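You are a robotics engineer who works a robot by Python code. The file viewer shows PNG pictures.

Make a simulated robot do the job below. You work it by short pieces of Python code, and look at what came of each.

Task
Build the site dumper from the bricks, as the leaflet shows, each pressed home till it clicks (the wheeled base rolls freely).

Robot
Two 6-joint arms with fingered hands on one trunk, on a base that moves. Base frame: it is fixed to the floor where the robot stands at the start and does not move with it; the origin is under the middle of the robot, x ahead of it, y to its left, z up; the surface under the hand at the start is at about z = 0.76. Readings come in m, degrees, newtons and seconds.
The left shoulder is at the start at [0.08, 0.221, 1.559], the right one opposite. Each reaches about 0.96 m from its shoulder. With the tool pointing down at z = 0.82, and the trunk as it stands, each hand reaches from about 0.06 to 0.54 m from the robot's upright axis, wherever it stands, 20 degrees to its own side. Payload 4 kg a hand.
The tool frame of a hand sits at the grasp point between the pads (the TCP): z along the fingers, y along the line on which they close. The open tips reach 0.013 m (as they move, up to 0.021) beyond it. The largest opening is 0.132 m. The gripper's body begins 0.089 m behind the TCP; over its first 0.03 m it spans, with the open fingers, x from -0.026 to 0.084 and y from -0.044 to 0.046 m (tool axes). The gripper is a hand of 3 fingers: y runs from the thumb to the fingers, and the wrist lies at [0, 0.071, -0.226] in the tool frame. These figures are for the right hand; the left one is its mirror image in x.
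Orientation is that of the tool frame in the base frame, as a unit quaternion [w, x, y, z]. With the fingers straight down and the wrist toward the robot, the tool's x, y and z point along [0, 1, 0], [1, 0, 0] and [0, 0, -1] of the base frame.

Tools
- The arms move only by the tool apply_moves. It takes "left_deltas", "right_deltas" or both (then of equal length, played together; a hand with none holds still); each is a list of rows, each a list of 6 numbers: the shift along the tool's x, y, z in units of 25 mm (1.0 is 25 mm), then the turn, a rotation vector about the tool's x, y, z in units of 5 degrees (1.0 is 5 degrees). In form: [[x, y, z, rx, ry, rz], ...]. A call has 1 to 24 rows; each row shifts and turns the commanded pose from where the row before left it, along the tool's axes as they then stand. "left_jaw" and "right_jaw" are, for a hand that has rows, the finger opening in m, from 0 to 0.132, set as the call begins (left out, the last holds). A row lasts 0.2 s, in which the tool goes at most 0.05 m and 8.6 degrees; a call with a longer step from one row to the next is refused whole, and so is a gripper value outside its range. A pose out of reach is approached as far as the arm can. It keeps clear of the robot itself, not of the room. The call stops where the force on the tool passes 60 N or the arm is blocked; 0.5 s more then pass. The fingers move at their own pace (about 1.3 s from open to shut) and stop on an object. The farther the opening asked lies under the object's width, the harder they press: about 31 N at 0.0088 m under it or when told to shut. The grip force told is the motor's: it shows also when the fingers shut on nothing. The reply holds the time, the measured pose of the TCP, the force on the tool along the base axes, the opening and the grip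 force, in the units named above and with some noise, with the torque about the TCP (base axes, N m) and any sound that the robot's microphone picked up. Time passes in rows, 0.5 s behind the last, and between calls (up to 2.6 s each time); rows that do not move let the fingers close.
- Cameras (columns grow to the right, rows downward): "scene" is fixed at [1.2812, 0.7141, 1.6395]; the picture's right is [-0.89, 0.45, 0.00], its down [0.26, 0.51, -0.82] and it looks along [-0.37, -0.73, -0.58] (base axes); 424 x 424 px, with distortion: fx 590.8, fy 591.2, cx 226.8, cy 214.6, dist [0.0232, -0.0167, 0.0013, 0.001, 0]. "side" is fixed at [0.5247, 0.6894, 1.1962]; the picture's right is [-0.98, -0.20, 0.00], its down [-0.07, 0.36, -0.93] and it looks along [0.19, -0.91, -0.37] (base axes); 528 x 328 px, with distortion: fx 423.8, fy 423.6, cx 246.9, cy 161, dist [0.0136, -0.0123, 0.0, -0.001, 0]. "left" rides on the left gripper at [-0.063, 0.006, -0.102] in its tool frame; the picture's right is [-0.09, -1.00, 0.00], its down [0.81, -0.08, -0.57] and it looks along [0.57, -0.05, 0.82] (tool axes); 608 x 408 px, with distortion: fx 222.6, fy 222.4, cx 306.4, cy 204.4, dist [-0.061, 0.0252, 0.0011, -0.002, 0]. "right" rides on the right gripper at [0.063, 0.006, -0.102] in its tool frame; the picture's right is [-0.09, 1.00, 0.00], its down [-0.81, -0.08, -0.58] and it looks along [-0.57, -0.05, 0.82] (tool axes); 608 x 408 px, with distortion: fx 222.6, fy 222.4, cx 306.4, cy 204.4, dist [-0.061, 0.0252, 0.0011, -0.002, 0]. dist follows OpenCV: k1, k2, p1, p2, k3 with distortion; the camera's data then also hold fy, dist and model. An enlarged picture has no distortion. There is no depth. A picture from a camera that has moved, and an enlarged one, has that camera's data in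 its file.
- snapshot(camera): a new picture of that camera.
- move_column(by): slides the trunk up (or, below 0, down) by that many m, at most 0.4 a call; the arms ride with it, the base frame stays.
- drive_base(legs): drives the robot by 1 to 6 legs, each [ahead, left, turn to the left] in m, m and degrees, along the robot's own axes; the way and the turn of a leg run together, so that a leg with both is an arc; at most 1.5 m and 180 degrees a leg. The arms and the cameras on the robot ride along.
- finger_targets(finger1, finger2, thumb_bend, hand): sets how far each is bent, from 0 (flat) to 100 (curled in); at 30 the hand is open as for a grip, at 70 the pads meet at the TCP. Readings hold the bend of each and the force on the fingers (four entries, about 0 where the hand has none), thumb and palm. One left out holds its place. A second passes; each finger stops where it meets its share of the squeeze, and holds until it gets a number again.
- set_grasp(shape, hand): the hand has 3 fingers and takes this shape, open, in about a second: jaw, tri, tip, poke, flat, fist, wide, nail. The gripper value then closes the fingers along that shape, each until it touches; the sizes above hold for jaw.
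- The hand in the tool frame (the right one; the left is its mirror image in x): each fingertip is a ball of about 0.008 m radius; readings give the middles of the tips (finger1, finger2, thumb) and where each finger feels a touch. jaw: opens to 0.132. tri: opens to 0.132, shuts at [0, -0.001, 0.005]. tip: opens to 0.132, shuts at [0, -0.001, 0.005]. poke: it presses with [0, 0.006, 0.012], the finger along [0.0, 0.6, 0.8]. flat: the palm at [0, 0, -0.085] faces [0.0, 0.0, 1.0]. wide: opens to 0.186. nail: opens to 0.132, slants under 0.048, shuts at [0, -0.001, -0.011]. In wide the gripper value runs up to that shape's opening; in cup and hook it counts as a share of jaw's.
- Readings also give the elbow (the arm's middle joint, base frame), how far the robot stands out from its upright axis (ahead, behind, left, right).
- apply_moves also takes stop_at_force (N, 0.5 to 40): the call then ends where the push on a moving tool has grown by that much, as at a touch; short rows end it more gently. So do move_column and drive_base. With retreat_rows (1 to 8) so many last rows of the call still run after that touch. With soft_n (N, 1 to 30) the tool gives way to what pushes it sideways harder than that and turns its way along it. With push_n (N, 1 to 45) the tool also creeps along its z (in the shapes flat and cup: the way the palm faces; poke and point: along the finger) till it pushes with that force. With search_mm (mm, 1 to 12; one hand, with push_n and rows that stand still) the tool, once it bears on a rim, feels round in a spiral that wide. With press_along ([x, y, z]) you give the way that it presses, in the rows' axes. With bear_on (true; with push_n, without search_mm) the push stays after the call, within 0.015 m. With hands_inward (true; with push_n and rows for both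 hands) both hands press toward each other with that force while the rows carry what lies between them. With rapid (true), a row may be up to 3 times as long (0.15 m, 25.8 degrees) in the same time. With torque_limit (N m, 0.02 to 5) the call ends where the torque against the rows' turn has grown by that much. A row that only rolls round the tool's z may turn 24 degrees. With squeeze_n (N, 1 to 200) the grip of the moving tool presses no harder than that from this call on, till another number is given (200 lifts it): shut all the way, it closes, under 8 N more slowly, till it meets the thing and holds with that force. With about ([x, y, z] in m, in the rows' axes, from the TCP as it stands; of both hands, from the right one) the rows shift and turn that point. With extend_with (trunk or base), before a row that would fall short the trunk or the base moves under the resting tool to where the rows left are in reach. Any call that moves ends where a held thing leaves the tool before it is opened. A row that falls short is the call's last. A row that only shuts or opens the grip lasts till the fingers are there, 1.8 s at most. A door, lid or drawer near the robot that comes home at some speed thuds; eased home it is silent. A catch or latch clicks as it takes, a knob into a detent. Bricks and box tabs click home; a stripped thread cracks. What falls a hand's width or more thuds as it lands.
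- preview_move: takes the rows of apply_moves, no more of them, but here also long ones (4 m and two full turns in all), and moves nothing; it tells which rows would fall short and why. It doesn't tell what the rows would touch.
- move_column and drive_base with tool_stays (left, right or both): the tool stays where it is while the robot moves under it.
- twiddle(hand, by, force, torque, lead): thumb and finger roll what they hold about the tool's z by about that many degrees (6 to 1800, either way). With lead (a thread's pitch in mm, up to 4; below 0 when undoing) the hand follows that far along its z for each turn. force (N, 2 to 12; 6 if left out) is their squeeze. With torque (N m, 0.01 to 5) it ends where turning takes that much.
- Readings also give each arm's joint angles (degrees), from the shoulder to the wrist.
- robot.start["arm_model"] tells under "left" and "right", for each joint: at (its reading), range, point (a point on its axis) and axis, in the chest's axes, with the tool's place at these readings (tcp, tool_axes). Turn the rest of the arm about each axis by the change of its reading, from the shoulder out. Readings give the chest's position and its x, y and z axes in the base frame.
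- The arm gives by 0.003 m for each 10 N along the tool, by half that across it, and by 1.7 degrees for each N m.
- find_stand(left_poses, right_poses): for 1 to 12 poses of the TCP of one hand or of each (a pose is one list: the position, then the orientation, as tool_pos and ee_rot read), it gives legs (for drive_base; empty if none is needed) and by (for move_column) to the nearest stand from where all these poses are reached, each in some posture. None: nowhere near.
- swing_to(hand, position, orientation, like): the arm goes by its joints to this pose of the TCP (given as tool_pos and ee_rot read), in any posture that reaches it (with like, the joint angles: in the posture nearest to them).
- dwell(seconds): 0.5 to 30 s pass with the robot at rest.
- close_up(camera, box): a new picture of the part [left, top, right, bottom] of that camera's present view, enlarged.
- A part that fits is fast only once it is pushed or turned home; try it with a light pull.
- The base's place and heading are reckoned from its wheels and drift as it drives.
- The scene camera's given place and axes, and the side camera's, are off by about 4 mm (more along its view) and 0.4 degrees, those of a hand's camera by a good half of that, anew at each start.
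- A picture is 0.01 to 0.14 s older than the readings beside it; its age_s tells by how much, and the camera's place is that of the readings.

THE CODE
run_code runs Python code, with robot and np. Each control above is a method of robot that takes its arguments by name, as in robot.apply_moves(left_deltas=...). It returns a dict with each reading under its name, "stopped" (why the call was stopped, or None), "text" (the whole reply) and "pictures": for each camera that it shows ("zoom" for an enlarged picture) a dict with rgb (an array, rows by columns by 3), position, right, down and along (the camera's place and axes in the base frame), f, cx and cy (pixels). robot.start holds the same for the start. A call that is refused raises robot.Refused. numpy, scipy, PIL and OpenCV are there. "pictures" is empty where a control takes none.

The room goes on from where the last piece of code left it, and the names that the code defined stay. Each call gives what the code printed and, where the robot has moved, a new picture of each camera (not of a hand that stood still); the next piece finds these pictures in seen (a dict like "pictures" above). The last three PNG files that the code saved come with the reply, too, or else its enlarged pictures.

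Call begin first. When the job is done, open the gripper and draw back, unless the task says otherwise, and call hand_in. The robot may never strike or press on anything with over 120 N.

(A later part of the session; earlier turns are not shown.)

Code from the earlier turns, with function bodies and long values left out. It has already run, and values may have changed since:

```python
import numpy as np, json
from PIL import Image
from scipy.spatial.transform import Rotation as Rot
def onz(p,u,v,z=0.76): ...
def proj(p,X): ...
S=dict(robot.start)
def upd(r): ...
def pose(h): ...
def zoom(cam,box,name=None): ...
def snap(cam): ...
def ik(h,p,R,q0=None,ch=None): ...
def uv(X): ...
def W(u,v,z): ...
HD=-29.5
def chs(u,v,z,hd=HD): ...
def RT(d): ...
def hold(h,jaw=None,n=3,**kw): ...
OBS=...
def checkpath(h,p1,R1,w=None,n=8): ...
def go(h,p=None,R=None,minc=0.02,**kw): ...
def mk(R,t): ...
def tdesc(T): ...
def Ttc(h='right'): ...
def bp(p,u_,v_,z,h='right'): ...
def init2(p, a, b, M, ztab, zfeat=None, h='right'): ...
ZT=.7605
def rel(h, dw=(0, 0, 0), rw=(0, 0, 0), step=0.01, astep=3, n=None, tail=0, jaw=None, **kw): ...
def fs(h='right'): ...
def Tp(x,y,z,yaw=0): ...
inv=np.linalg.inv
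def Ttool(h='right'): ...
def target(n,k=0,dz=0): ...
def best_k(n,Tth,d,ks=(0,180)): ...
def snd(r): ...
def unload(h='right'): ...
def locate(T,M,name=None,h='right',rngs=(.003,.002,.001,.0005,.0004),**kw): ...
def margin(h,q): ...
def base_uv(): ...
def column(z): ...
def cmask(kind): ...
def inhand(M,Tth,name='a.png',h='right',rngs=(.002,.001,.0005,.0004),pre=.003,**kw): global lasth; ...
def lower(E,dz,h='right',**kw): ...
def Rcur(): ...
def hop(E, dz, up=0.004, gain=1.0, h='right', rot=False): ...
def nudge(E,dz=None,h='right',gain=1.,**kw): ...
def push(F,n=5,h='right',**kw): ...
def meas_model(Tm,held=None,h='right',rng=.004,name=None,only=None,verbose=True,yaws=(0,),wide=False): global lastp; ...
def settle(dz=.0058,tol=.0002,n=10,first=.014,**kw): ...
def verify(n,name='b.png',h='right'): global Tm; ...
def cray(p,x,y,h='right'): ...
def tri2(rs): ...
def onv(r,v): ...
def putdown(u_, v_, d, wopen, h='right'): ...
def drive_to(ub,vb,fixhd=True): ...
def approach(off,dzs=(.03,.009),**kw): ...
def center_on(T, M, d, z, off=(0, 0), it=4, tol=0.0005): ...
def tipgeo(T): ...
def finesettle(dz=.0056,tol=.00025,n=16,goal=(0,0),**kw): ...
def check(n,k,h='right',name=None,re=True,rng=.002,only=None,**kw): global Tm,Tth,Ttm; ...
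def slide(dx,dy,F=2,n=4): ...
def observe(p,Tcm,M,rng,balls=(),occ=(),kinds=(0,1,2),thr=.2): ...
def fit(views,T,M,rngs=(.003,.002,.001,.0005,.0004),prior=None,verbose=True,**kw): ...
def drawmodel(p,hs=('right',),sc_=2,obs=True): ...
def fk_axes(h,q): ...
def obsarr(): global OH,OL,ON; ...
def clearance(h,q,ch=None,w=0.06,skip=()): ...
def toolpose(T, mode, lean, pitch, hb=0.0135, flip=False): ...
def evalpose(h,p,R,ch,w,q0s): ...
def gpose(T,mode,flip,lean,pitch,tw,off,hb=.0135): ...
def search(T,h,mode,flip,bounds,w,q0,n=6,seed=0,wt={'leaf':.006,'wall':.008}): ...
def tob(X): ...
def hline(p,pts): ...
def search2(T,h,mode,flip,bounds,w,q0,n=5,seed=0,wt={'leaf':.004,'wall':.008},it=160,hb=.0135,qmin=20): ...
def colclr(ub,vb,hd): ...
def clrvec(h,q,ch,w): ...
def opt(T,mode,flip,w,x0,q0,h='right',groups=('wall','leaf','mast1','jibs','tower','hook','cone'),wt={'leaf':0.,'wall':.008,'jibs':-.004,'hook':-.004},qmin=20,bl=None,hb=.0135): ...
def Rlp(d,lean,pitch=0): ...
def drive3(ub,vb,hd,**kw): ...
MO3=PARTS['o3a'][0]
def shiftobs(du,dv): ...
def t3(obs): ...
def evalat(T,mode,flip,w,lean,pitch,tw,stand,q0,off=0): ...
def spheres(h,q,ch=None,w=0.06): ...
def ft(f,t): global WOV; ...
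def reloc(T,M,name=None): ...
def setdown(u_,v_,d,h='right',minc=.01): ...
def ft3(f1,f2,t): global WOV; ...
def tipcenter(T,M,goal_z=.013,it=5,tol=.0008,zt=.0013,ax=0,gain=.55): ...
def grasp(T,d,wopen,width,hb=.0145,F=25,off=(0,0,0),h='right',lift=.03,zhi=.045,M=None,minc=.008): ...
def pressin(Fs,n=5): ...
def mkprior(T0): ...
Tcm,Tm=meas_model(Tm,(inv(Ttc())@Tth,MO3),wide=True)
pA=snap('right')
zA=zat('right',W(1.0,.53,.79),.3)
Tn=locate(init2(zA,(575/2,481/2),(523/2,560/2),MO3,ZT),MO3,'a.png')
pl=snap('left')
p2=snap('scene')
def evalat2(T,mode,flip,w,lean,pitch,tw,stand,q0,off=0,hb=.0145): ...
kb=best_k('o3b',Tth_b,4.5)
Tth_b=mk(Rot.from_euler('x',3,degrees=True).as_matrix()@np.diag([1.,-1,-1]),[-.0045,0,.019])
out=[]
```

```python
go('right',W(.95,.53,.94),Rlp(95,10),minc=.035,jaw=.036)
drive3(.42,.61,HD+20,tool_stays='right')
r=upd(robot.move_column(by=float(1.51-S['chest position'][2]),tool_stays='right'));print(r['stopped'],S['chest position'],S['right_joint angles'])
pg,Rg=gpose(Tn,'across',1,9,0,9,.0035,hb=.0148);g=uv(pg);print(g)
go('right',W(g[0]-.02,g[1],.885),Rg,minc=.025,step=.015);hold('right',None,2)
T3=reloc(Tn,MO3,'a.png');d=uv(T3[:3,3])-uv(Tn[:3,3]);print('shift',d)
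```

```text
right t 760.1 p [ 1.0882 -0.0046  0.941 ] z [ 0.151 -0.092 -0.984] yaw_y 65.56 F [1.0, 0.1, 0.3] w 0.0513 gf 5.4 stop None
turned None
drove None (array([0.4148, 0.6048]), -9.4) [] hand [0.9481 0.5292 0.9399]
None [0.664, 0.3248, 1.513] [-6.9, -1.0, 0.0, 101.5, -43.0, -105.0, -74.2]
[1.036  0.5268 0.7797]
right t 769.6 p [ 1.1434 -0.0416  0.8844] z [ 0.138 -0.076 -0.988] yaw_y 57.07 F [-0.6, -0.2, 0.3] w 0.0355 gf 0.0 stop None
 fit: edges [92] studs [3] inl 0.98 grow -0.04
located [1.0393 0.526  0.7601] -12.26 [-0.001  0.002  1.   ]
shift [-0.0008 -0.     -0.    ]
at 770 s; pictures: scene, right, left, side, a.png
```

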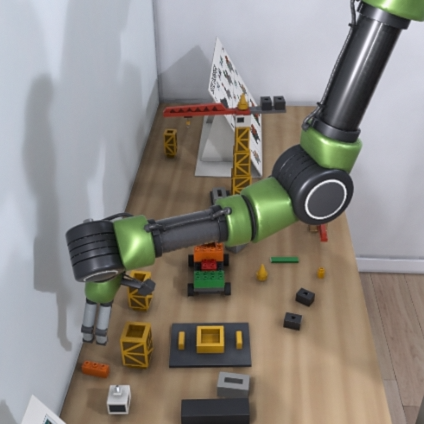

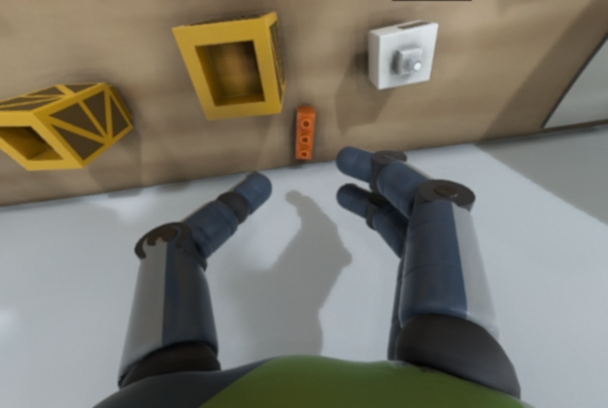

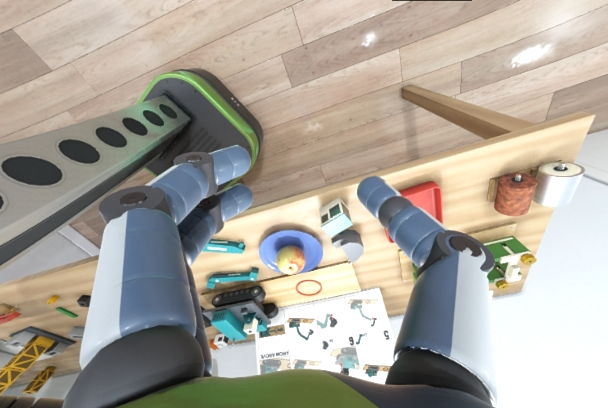

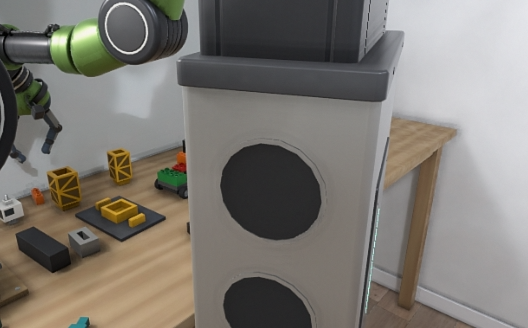

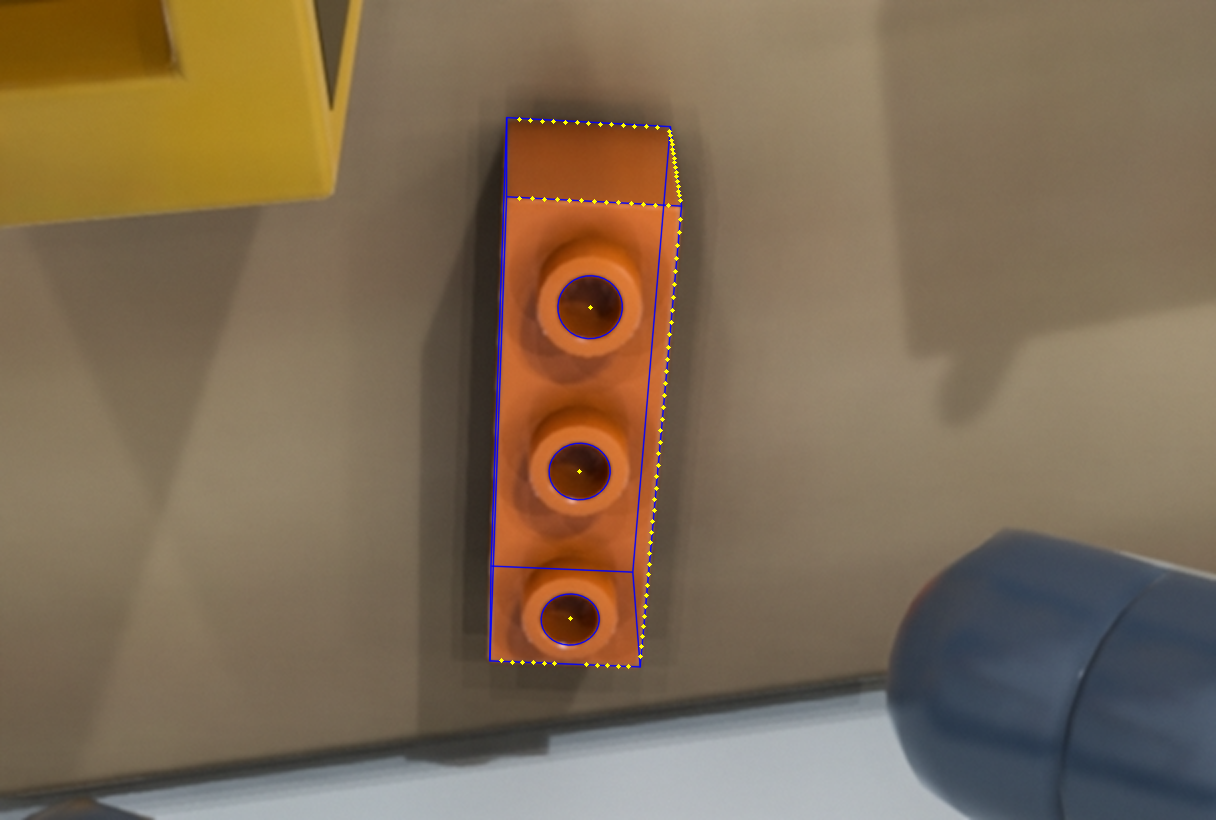

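```python
Tn=T3;pg,Rg=gpose(Tn,'across',1,9,0,9,.0035,hb=.0148);g=uv(pg)
go('right',W(g[0],g[1],.845),Rg,minc=.012,step=.008,stop_at_force=2.5)
go('right',W(g[0],g[1],.805),Rg,minc=.011,step=.006,stop_at_force=2.5);hold('right',None,2)
Tn=locate(Tn,MO3,None,rngs=(.002,.001,.0005));pg,Rg=gpose(Tn,'across',1,9,0,9,.0035,hb=.0148)
go('right',pg,Rg,minc=.010,step=.005,stop_at_force=2.5);hold('right',None,2)
Tn=locate(Tn,MO3,'a.png',rngs=(.002,.001,.0005));tipgeo(inv(Ttool())@Tn)
print(clearance('right',np.array(S['right_joint angles']))[:4],S['right_joint angles'],S['right_mean force'])
zS=zoom('scene',[40,240,200,400]);Image.fromarray(zS['rgb']).resize((848,848),Image.LANCZOS).save('b.png')
```

```text
right t 772.3 p [ 1.1574 -0.052   0.8458] z [ 0.135 -0.077 -0.988] yaw_y 57.28 F [-0.4, 0.3, 0.6] w 0.0355 gf 0.1 stop None
right t 774.5 p [ 1.163  -0.049   0.8043] z [ 0.135 -0.077 -0.988] yaw_y 57.28 F [0.0, -0.2, -0.9] w 0.0355 gf 0.1 stop None
 fit: edges [142] studs [3] inl 0.99 grow 0.04
located [1.0407 0.5257 0.7598] -12.36 [-0.002  0.002  1.   ]
right t 776.6 p [ 1.1605 -0.0534  0.7809] z [ 0.135 -0.077 -0.988] yaw_y 57.28 F [0.0, 0.0, 0.5] w 0.0355 gf 0.1 stop None
 fit: edges [141] studs [3] inl 0.99 grow 0.01
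located [1.0395 0.5261 0.7596] -12.37 [-0.001  0.002  1.   ]
 tips in part frame [[-18.8, 21.4, 15.1], [5.5, 24.7, 17.3], [1.1, -29.0, 17.2]]
[(0.008, 'cab', 'dip'), (0.012, 'cabpeg', 'pip'), (0.016, 'mast3', 'prox'), (0.02, 'wall', 'box')] [-0.6, 20.4, 0.0, 46.5, -39.5, -80.6, -50.9] [0.3, 0.04, -0.05]
at 777 s; pictures: scene, right, side, a.png, b.png
```

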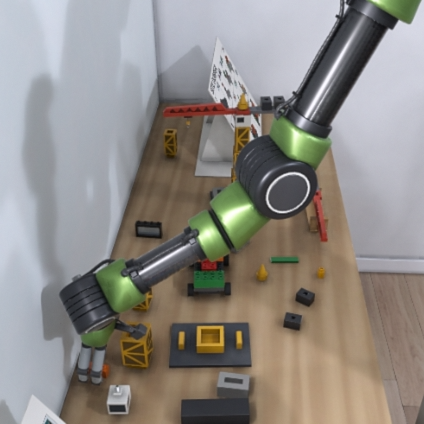

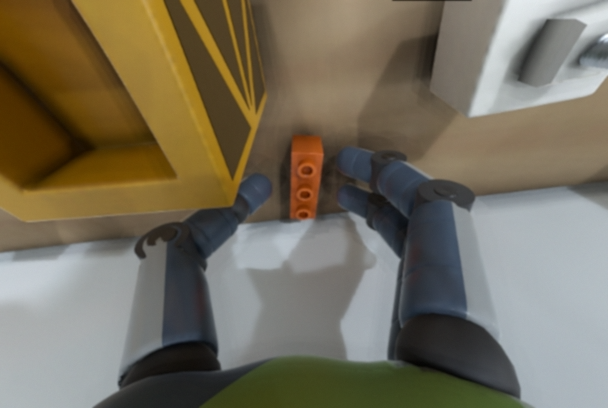

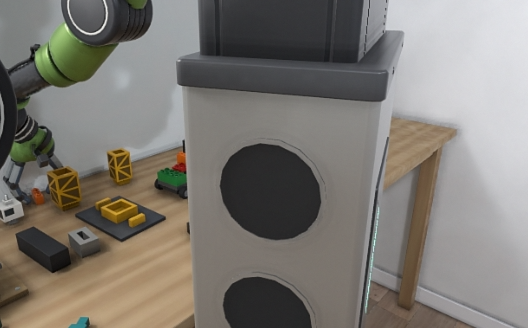

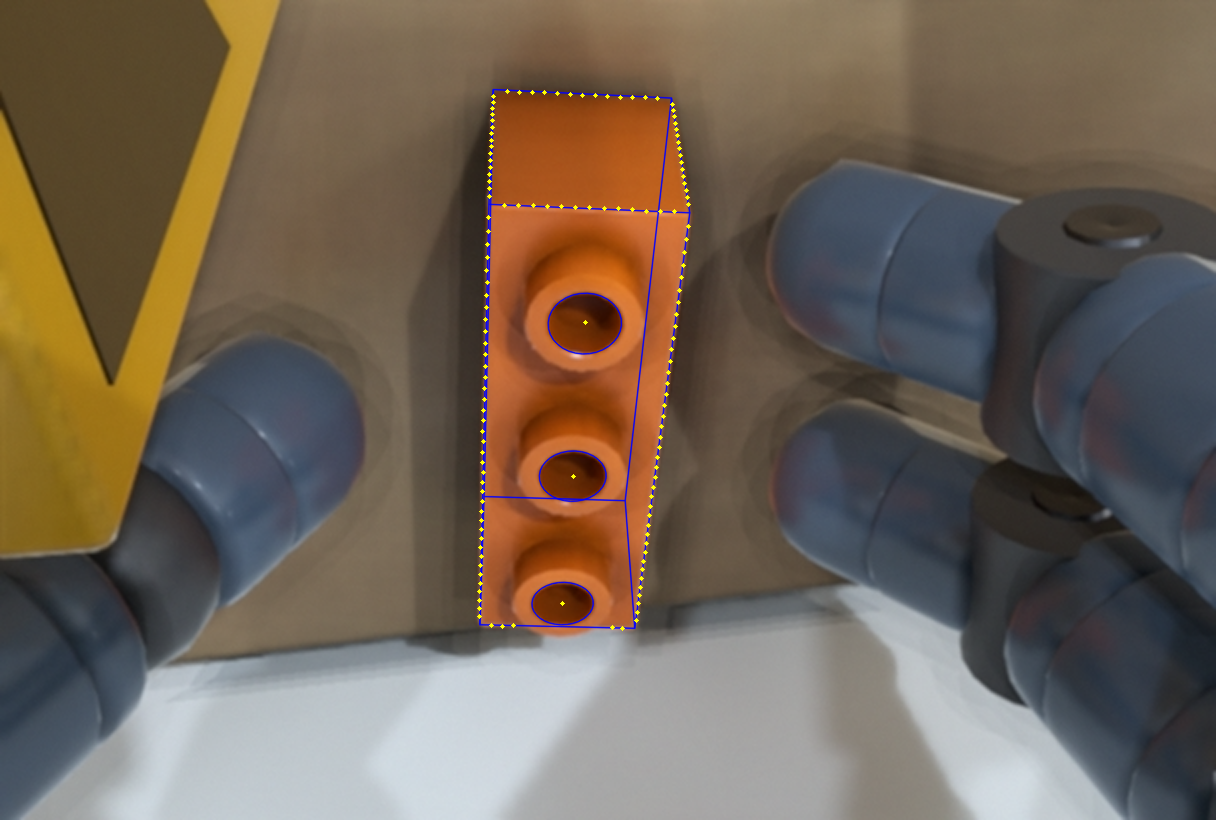

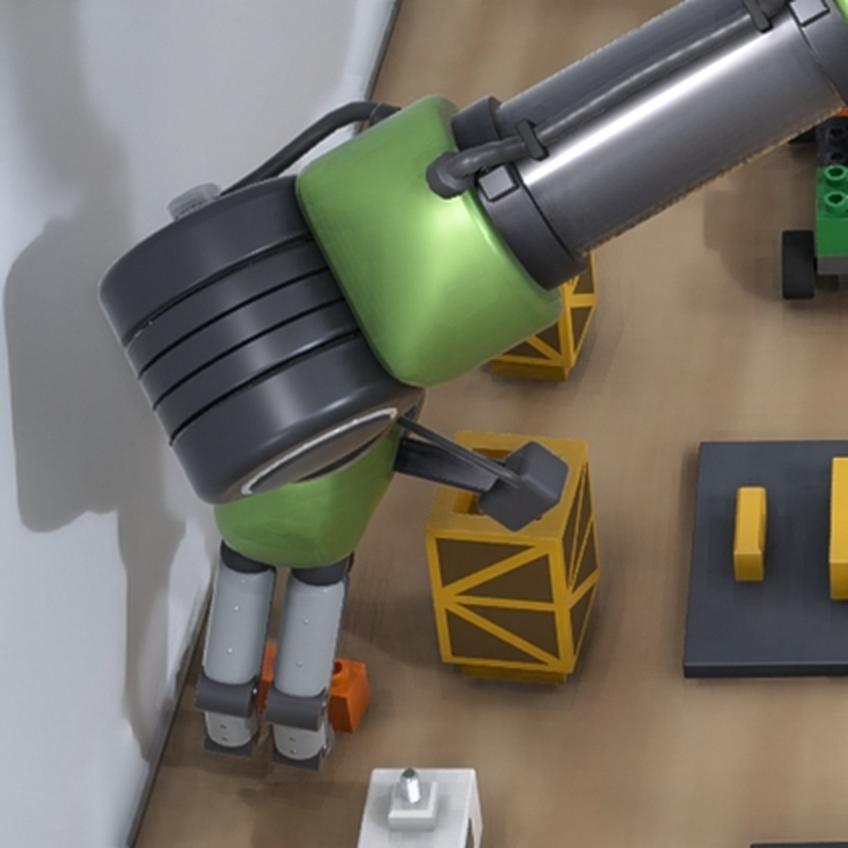

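```python
rel('right',Tn[:3,:3]@np.array([0,.0015,-.0018]),n=1,tail=2)
Tn=locate(Tn,MO3,None,rngs=(.002,.001,.0005));tipgeo(inv(Ttool())@Tn)
Tth=inv(Ttool())@Tn@Tp(0,0,0,9)
hold('right',.004,8,squeeze_n=7);fs()
hold('right',.004,5,squeeze_n=25);fs()
p0,R0=pose('right');go('right',p0+[0,0,.02],Rg,minc=.005,step=.005)
Tth=inhand(MO3,Tth,'a.png');tipgeo(Tth);fs()
```

```text
fit: edges [141] studs [3] inl 0.99 grow 0.01
located [1.0405 0.5256 0.7599] -12.42 [-0.002  0.002  1.   ]
 tips in part frame [[-20.4, 24.3, 12.7], [4.0, 27.6, 14.9], [-0.4, -26.1, 14.8]]
  F [-0.6, 0.7, -0.2] M [-0.02, 0.0, 0.01] w 0.0131 gf 6.5 ff [3.2, 3.8, 0.0, 0.0, 6.8, 0.0] tips [[0.0123, 0.0129, 0.0059], [-0.012, 0.0124, 0.0053], [0.0007, -0.0152, 0.0032]] uv [1.036  0.5271 0.7788]
  F [0.5, -0.9, -0.2] M [0.0, 0.02, 0.02] w 0.013 gf 25.2 ff [12.0, 12.6, 0.1, 0.0, 24.6, 0.0] tips [[0.0123, 0.0129, 0.0059], [-0.0122, 0.011, 0.0054], [-0.0004, -0.0139, 0.0031]] uv [1.036  0.5271 0.7788]
right t 783.3 p [ 1.161  -0.0521  0.7993] z [ 0.135 -0.077 -0.988] yaw_y 57.28 F [-0.4, 0.3, 0.1] w 0.013 gf 25.1 stop None
 fit: edges [121] studs [3] inl 0.98 grow 0.01
in hand mm [-0.74 -0.89 17.73] z axis [-0.148  0.077 -0.986] x axis [-0.989 -0.032  0.146]
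 tips in part frame [[-15.1, 12.5, 10.8], [9.1, 11.1, 14.8], [-2.1, -14.1, 13.4]]
  F [-0.4, 0.3, 0.1] M [-0.02, -0.01, 0.0] w 0.013 gf 25.1 ff [12.0, 12.7, 0.0, 0.0, 24.6, 0.2] tips [[0.0123, 0.0129, 0.0059], [-0.0122, 0.011, 0.0054], [-0.0004, -0.0139, 0.0031]] uv [1.0357 0.5259 0.7993]
at 783 s; pictures: scene, right, side, a.png
```

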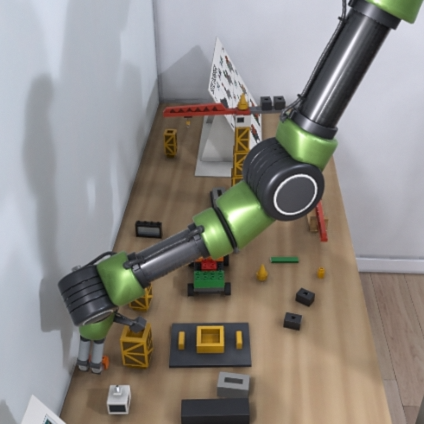

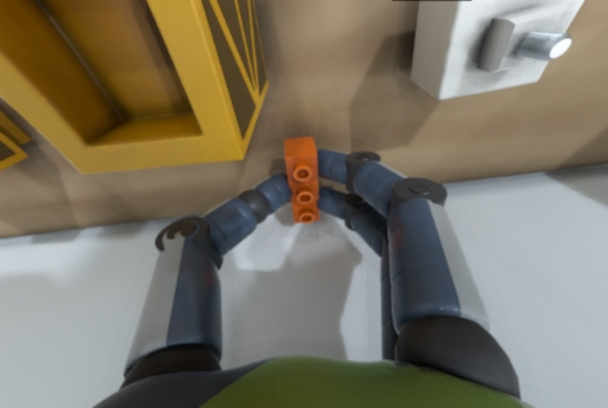

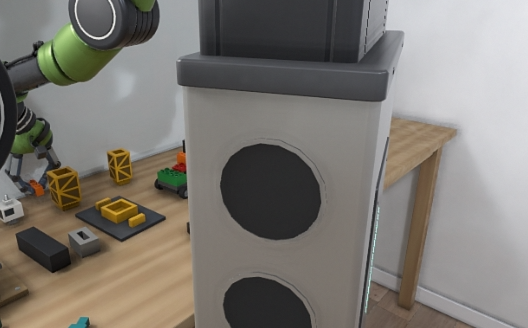

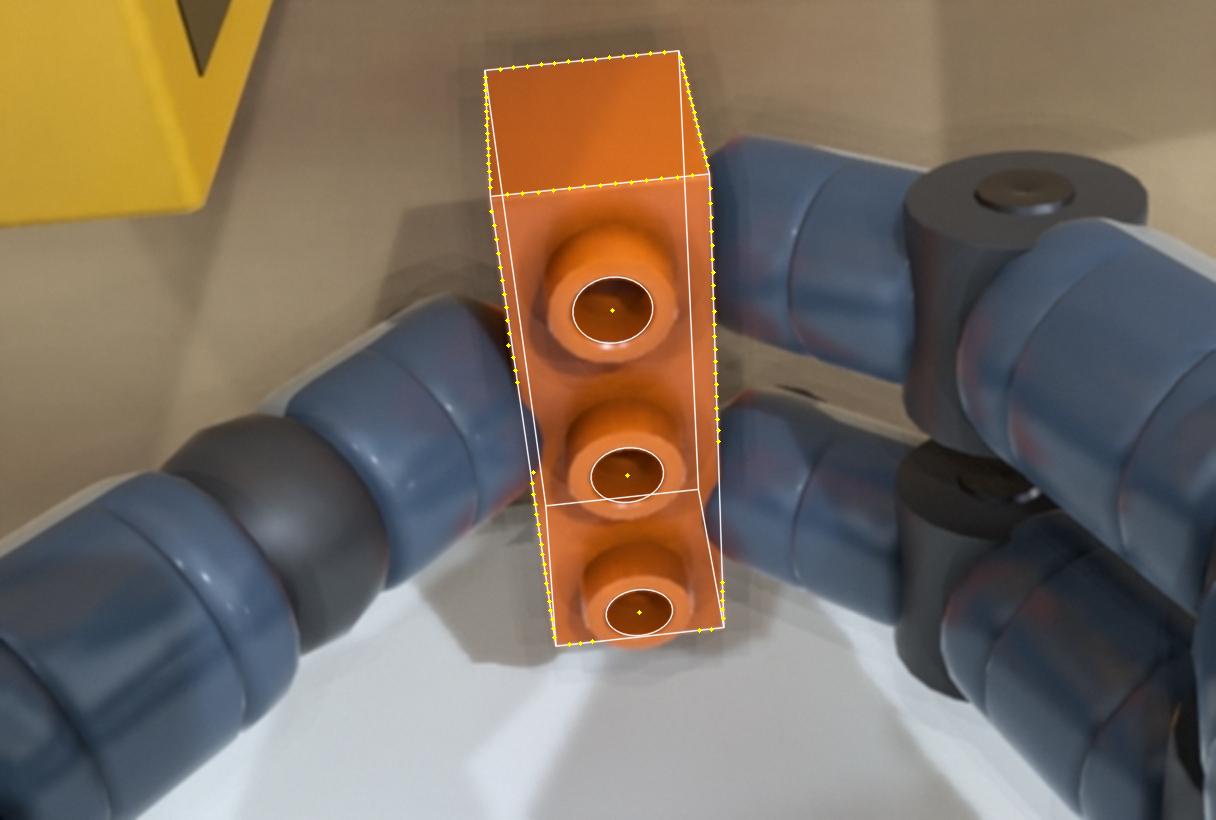

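```python
p0,R0=pose('right');g=uv(p0)
go('right',W(g[0],g[1],.85),Rg,minc=.008,step=.008)
go('right',W(g[0]-.02,g[1],.90),Rg,minc=.012,step=.012)
go('right',W(.88,.42,.93),RT(85),minc=.02)
hold('right',None,1);Tm_old=Tm.copy()
go('right',W(.80,.25,.91),RT(75),minc=.03);hold('right',None,2)
Tth=inhand(MO3,Tth,None)
Tg=Tm.copy();Tg[:3,3]+=W(.006,0,0)
Tcm,Tm=meas_model(Tg,(inv(Ttc())@Tth,MO3),wide=True,name='b.png');d=uv(Tm[:3,3])-uv(Tm_old[:3,3]);print('dumper shift',d)
```

```text
right t 785.4 p [ 1.1603 -0.0519  0.8506] z [ 0.142 -0.069 -0.987] yaw_y 56.75 F [-0.5, -0.3, 0.0] w 0.0129 gf 25.0 stop None
right t 786.9 p [ 1.1427 -0.0417  0.8974] z [ 0.137 -0.079 -0.987] yaw_y 57.41 F [0.5, -0.1, 0.0] w 0.0131 gf 24.7 stop None
right t 788.7 p [ 0.9724 -0.0679  0.9326] z [ 0.003 -0.005 -1.   ] yaw_y 55.45 F [0.0, 0.3, -0.3] w 0.0131 gf 25.4 stop None
right t 791.5 p [ 0.8184 -0.1746  0.9107] z [-0.002 -0.004 -1.   ] yaw_y 45.48 F [-0.8, 0.4, 0.7] w 0.0131 gf 24.9 stop None
 fit: edges [117] studs [3] inl 0.98 grow 0.03
in hand mm [-0.59 -1.17 17.62] z axis [-0.164  0.051 -0.985] x axis [-0.986 -0.026  0.163]
 wide search: shift mm [26.5 -3.   0. ] yaw -1.5 score 0.20 vs 0.09
Traceback (most recent call last):
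  File "code144", line 9, in <module>
    Tcm,Tm=meas_model(Tg,(inv(Ttc())@Tth,MO3),wide=True,name='b.png');d=uv(Tm[:3,3])-uv(Tm_old[:3,3]);print('dumper shift',d)
           ~~~~~~~~~~^^^^^^^^^^^^^^^^^^^^^^^^^^^^^^^^^^^^^^^^^^^^^^^^
  File "code45", line 13, in meas_model
    P=vis_studs(Tcm,held,h,only);p=zbox(h,ap(flat(Tm),np.r_[P+[.005,.005,0],P-[.005,.005,0]]),.08)
                                                            ~^~~~~~~~~~~~~~
ValueError: operands could not be broadcast together with shapes (0,) (3,)
at 792 s; pictures: scene, right, side, 1494_zoom.png, 1496_zoom.png
```

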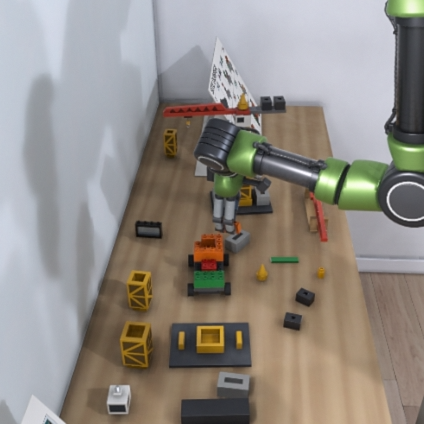

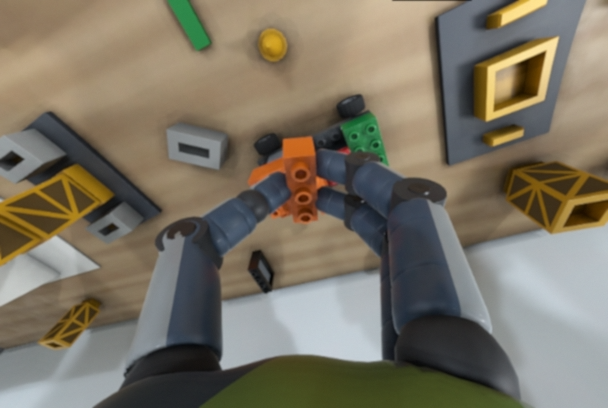

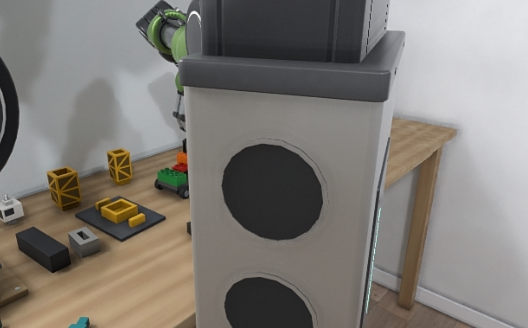

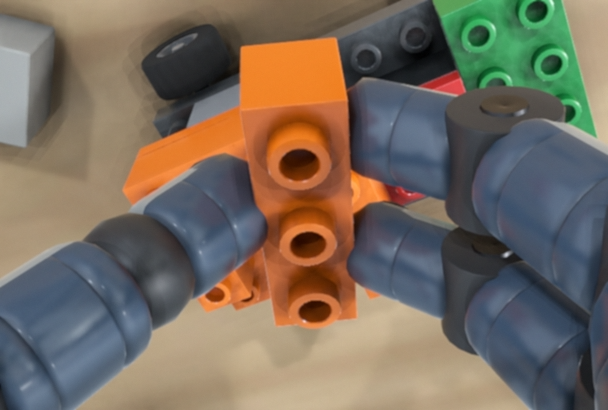

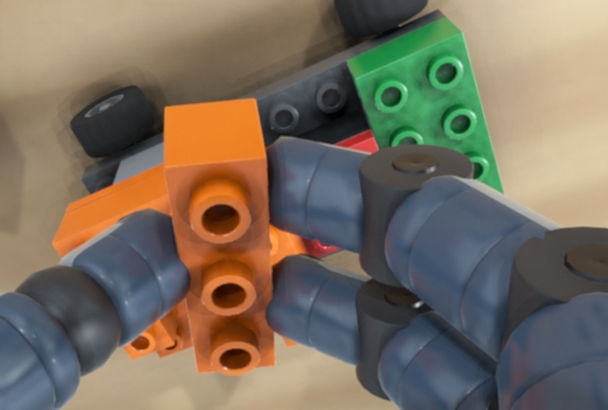

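```python
Tm=Tm_old.copy();Tm[:3,3]+=W(.006,0,0)
go('right',W(.70,.11,.865),RT(70),minc=.025);hold('right',None,1)
pA=snap('right');Image.fromarray(pA['rgb']).resize((1216,816),Image.LANCZOS).save('c.png')
for u_,v_ in((.695,.095),(.673,.18),(.796,.13)): print((u_,v_),(proj(pA,W(u_,v_,ZT))[0]*2).round(0))
Tw=Ttool()@Tth
Tn=setdown(.70,.095,70,minc=.008)
unload();hold('right',.036,5);rel('right',[0,0,.035],step=.007,tail=1)
go('right',np.r_[Tn[:2,3],.83],RT(70),minc=.012);hold('right',None,2)
Tn=reloc(Tn,MO3,'a.png')
```

```text
right t 793.8 p [ 0.662  -0.2528  0.8614] z [ 0.003  0.005 -1.   ] yaw_y 40.46 F [0.0, 1.2, 1.1] w 0.0131 gf 24.9 stop None
(0.695, 0.095) [580. 267.]
(0.673, 0.18) [746. 127.]
(0.796, 0.13) [721. 405.]
right t 795.4 p [ 0.6547 -0.2575  0.8107] z [ 0.149 -0.091 -0.985] yaw_y 40.53 F [0.6, 0.3, -0.1] w 0.0131 gf 25.8 stop None
right t 796.6 p [ 0.6535 -0.2588  0.7905] z [ 0.149 -0.091 -0.985] yaw_y 40.53 F [0.6, -0.3, 0.3] w 0.0131 gf 25.2 stop None
STOPPED stopped in row 9 (right hand): the force on the tool changed by as much as was asked; the commanded pose now lies on the row's line, as far along as the tool got
set down (array([0.6999, 0.0955, 0.7611]), np.float64(-21.45), array([-0.004, -0.001,  1.   ]))
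  F [0.3, 1.1, 2.1] M [0.03, 0.0, 0.02] w 0.0131 gf 24.8 ff [12.0, 11.8, 0.1, 0.0, 24.0, 0.0] tips [[0.0123, 0.0114, 0.0035], [-0.0122, 0.011, 0.0054], [-0.0004, -0.0139, 0.0031]] uv [0.6967 0.0969 0.7784]
right t 803.9 p [ 0.6571 -0.2615  0.8293] z [-0.001 -0.002 -1.   ] yaw_y 40.61 F [-0.2, -0.5, -0.2] w 0.0369 gf 0.0 stop None
 fit: edges [149] studs [3] inl 0.99 grow 0.02
located [0.7005 0.097  0.7599] -21.45 [-0.001  0.001  1.   ]
at 804 s; pictures: scene, right, side, c.png, a.png
```

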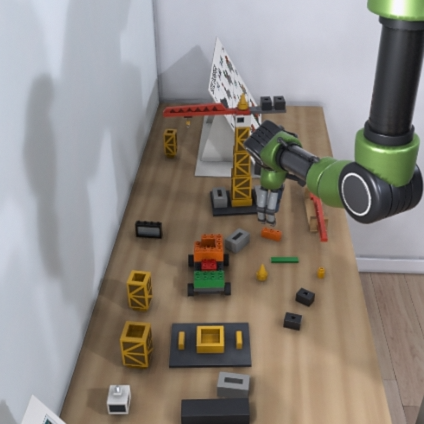

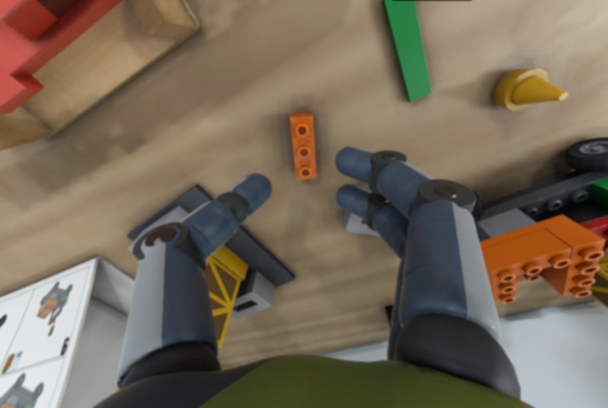

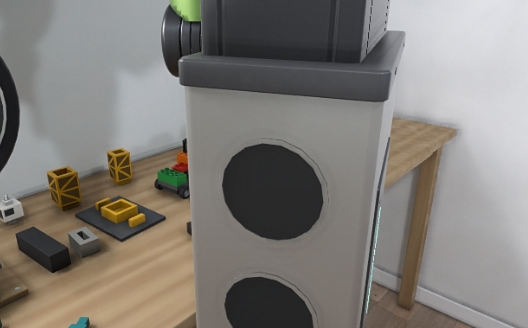

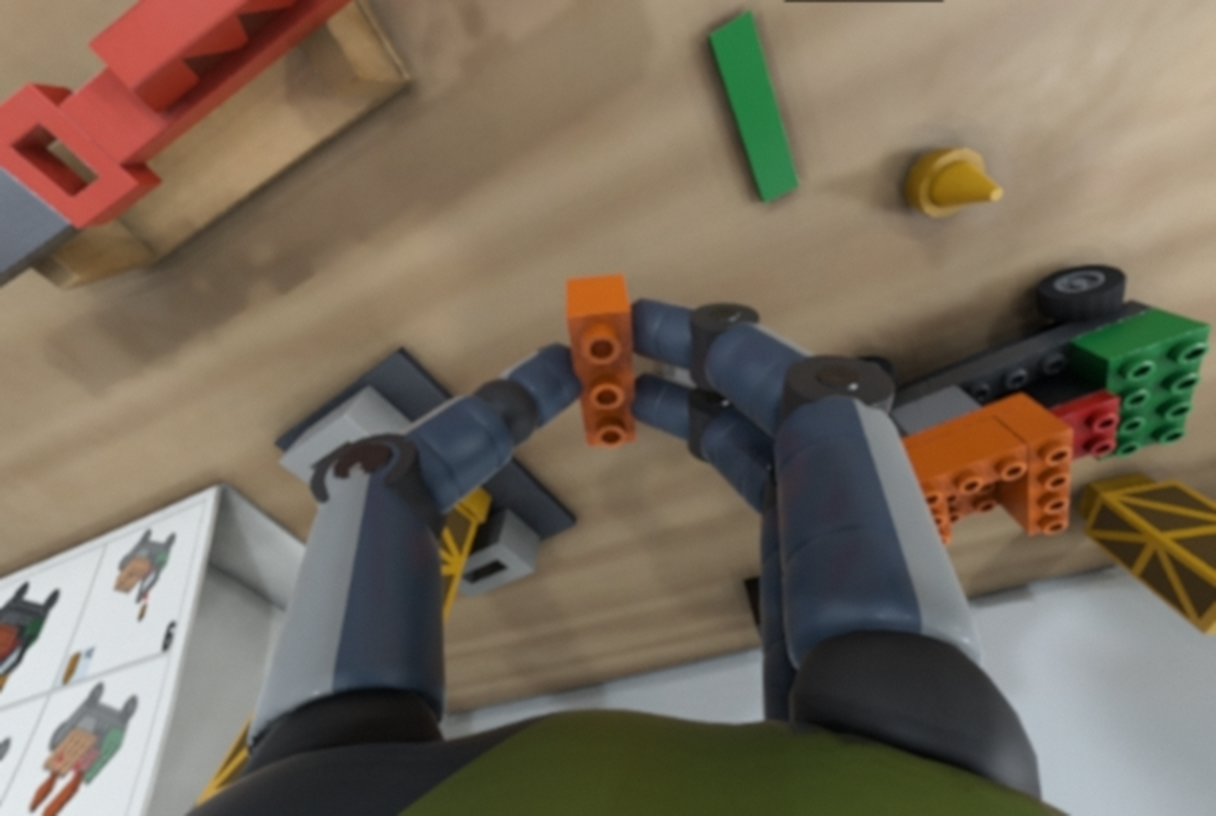

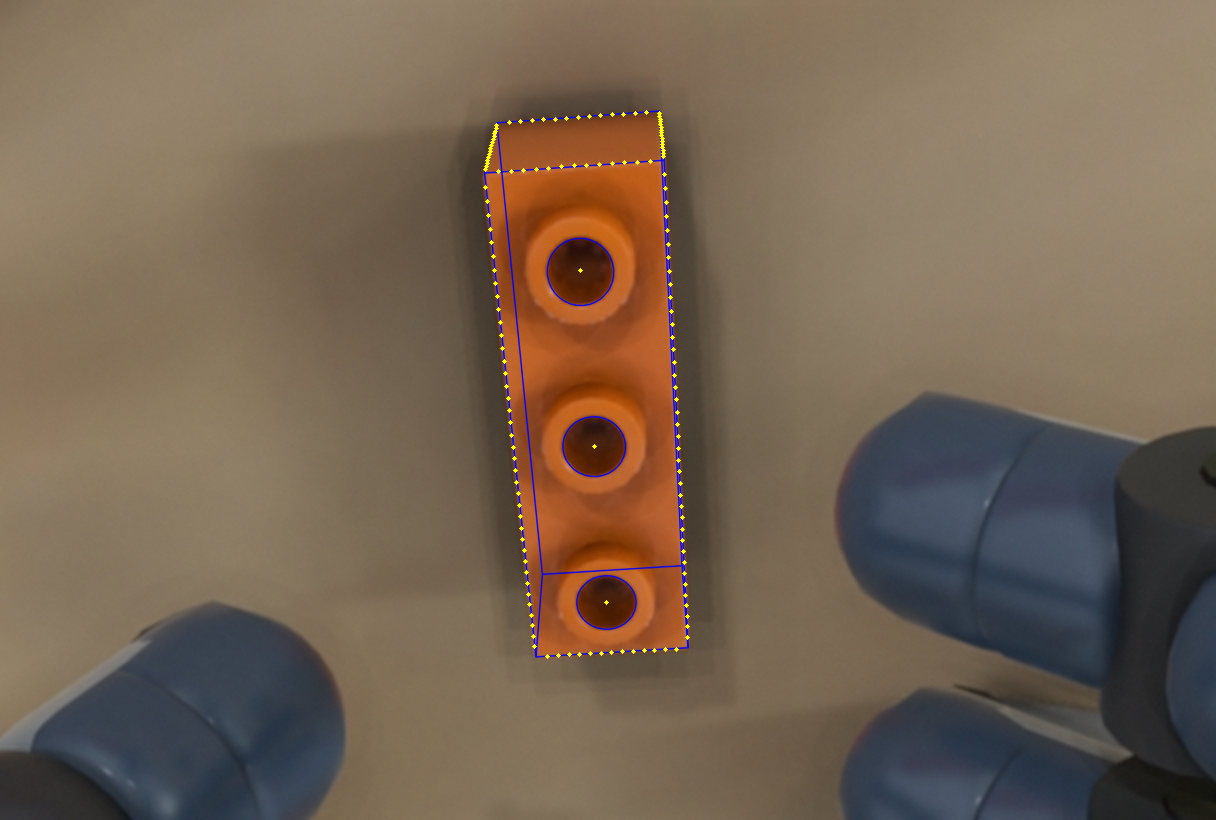

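```python
grasp(Tn,tdesc(Tn)[1]+90,.036,.016,hb=.0157,F=25,off=(-.0045,0,0),M=MO3);tipgeo(Tth)
if S['right_grasp_force']>20:
    PR=mkprior(Tth);cur='o3b';k=best_k(cur,Tth,4.5)
    go('right',W(.73,.15,.885),RT(60),minc=.02)
    go('right',W(.78,.24,.89),RT(45),minc=.03)
    r=upd(robot.move_column(by=float(1.545-S['chest position'][2]),tool_stays='right'))
    drive3(.45,.72,base_uv()[1],tool_stays='right');print(S['right_joint angles'],S['chest position'])
    Tt=Tm@Tp(2.5,2.5,0)@target(cur,k,.045)@inv(Tth);print(uv(Tt[:3,3]),checkpath('right',Tt[:3,3],Tt[:3,:3]))
```

```text
grasp check (0.026, 'cw1', 'dip') 1.2968939201800174e-11 [  80.   -7.    0.   81.  -39.  -54. -110.]
  F [0.0, 0.0, -0.1] M [-0.01, -0.03, 0.03] w 0.0369 gf 0.0 ff [0.0, 0.0, 0.1, 0.1, 0.1, 0.1] tips [[0.0123, 0.0269, 0.005], [-0.0118, 0.0265, 0.0058], [0.0001, -0.0273, 0.0038]] uv [0.6952 0.1021 0.7796]
  F [-0.9, -0.6, 0.2] M [0.01, 0.0, 0.02] w 0.0134 gf 25.4 ff [11.2, 11.6, 0.0, 0.0, 23.1, 0.0] tips [[0.0122, 0.0128, 0.005], [-0.0118, 0.0122, 0.0045], [-0.0004, -0.0132, 0.002]] uv [0.6954 0.1022 0.7795]
[]
  F [0.5, -0.7, -0.5] M [0.0, 0.01, 0.02] w 0.0133 gf 25.4 ff [11.6, 11.5, 0.0, 0.1, 23.0, 0.0] tips [[0.0122, 0.0128, 0.005], [-0.0118, 0.0122, 0.0045], [-0.0004, -0.0132, 0.002]] uv [0.6961 0.0998 0.8091]
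[]
 fit: edges [99] studs [3] inl 0.98 grow -0.01
in hand mm [-6.46 -1.37 18.27] z axis [-0.001  0.071 -0.997] x axis [-1.    -0.007  0.001]
 tips in part frame [[-18.8, 13.1, 14.2], [5.2, 12.6, 14.7], [-6.0, -13.0, 15.4]]
right t 813.8 p [ 0.706  -0.2292  0.8854] z [-0.003  0.006 -1.   ] yaw_y 30.25 F [-0.2, -0.5, -0.8] w 0.0133 gf 24.9 stop None
right t 815.2 p [ 0.7982 -0.1732  0.8882] z [-0.004 -0.002 -1.   ] yaw_y 15.85 F [-0.3, 0.4, -0.2] w 0.0134 gf 24.7 stop None
drove None (array([0.4513, 0.7238]), -9.5) [] hand [0.7778 0.2378 0.8872]
[68.6, -6.0, 0.0, 93.4, -39.9, -85.7, -91.2] [0.7505, 0.4037, 1.5444]
[0.8781 0.2202 0.8813] ((0.09, 'wall', 'wrist'), 1.469088328630322e-09, array([  63.666 ,   13.3317,    0.    ,   69.8041,  -27.28  , -107.0701,  -50.7863]))
at 820 s; pictures: scene, right, left, side, a.png
```

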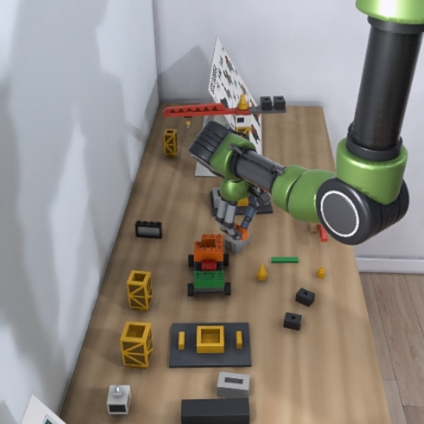

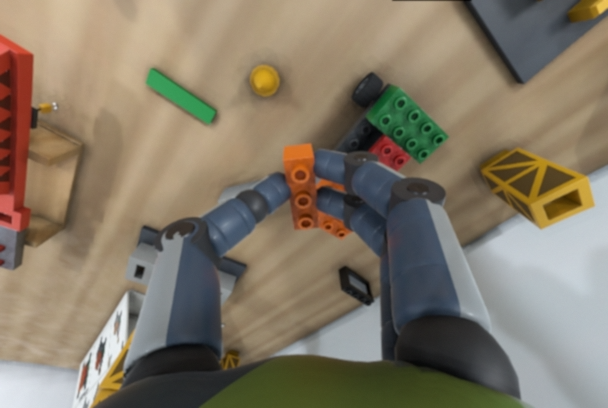

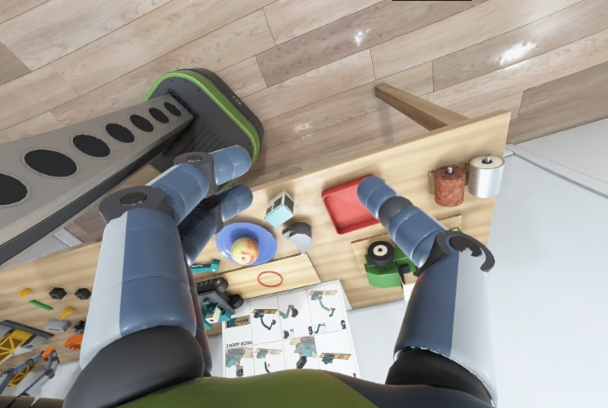

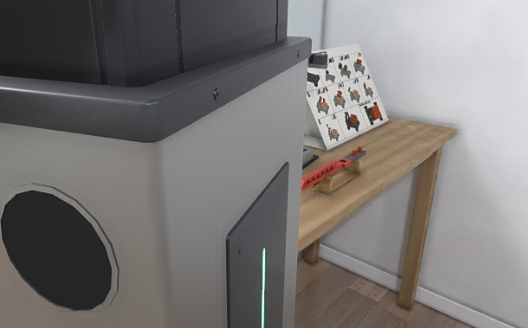

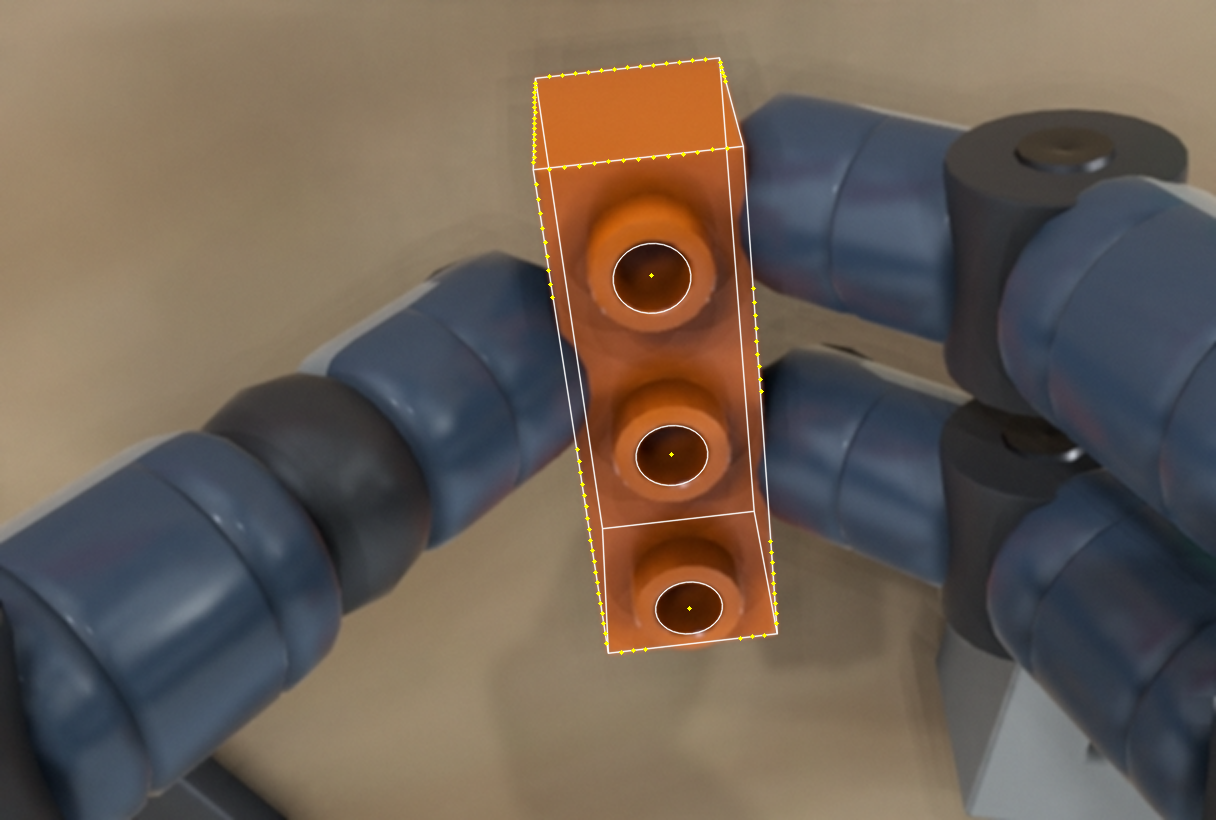

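```python
go('right',Tt[:3,3]+[0,0,.005],Tt[:3,:3],minc=.03,step=.02);hold('right',None,2)
Tth=inhand(MO3,Tth,None,prior=PR);Tm_old=Tm.copy();Tcm,Tm=meas_model(Tm,(inv(Ttc())@Tth,MO3),wide=True,name='b.png');print('shift',uv(Tm[:3,3])-uv(Tm_old[:3,3]))
E=check(cur,k,name='b.png',prior=PR);print(k,S['right_joint angles'])
```

```text
right t 821.7 p [ 0.874  -0.241   0.8877] z [ 0.066 -0.025 -0.998] yaw_y -24.86 F [0.3, 0.5, -0.5] w 0.0134 gf 24.9 stop None
 fit: edges [101] studs [3] inl 0.98 grow -0.02
in hand mm [-6.46 -1.51 18.16] z axis [-0.     0.025 -1.   ] x axis [-1.    -0.012 -0.   ]
 wide search: shift mm [-0.5 -5.  -0. ] yaw 0 score 3.38 vs 2.11
 model: studs 18 / 20 err 0.16 0.66 [0.8428 0.2569 0.7919] -85.89 [-0.003  0.004  1.   ] 
shift [-0.0062  0.0025 -0.0005]
 fit: edges [101] studs [3] inl 0.98 grow -0.03
in hand mm [-6.46 -1.51 18.13] z axis [-0.001  0.025 -1.   ] x axis [-1.    -0.013  0.001]
 model: studs 16 / 20 err 0.2 0.76 [0.8428 0.2569 0.7919] -85.93 [-0.003  0.004  1.   ] FEW STUDS!
 brick vs seat: pos mm [ 3.13  9.14 50.93] rot deg [ 2.34  0.48 -0.15]
0 [64.0, 12.9, 0.0, 71.8, -27.5, -108.2, -52.0]
at 822 s; pictures: scene, right, side, a.png, b.png
```

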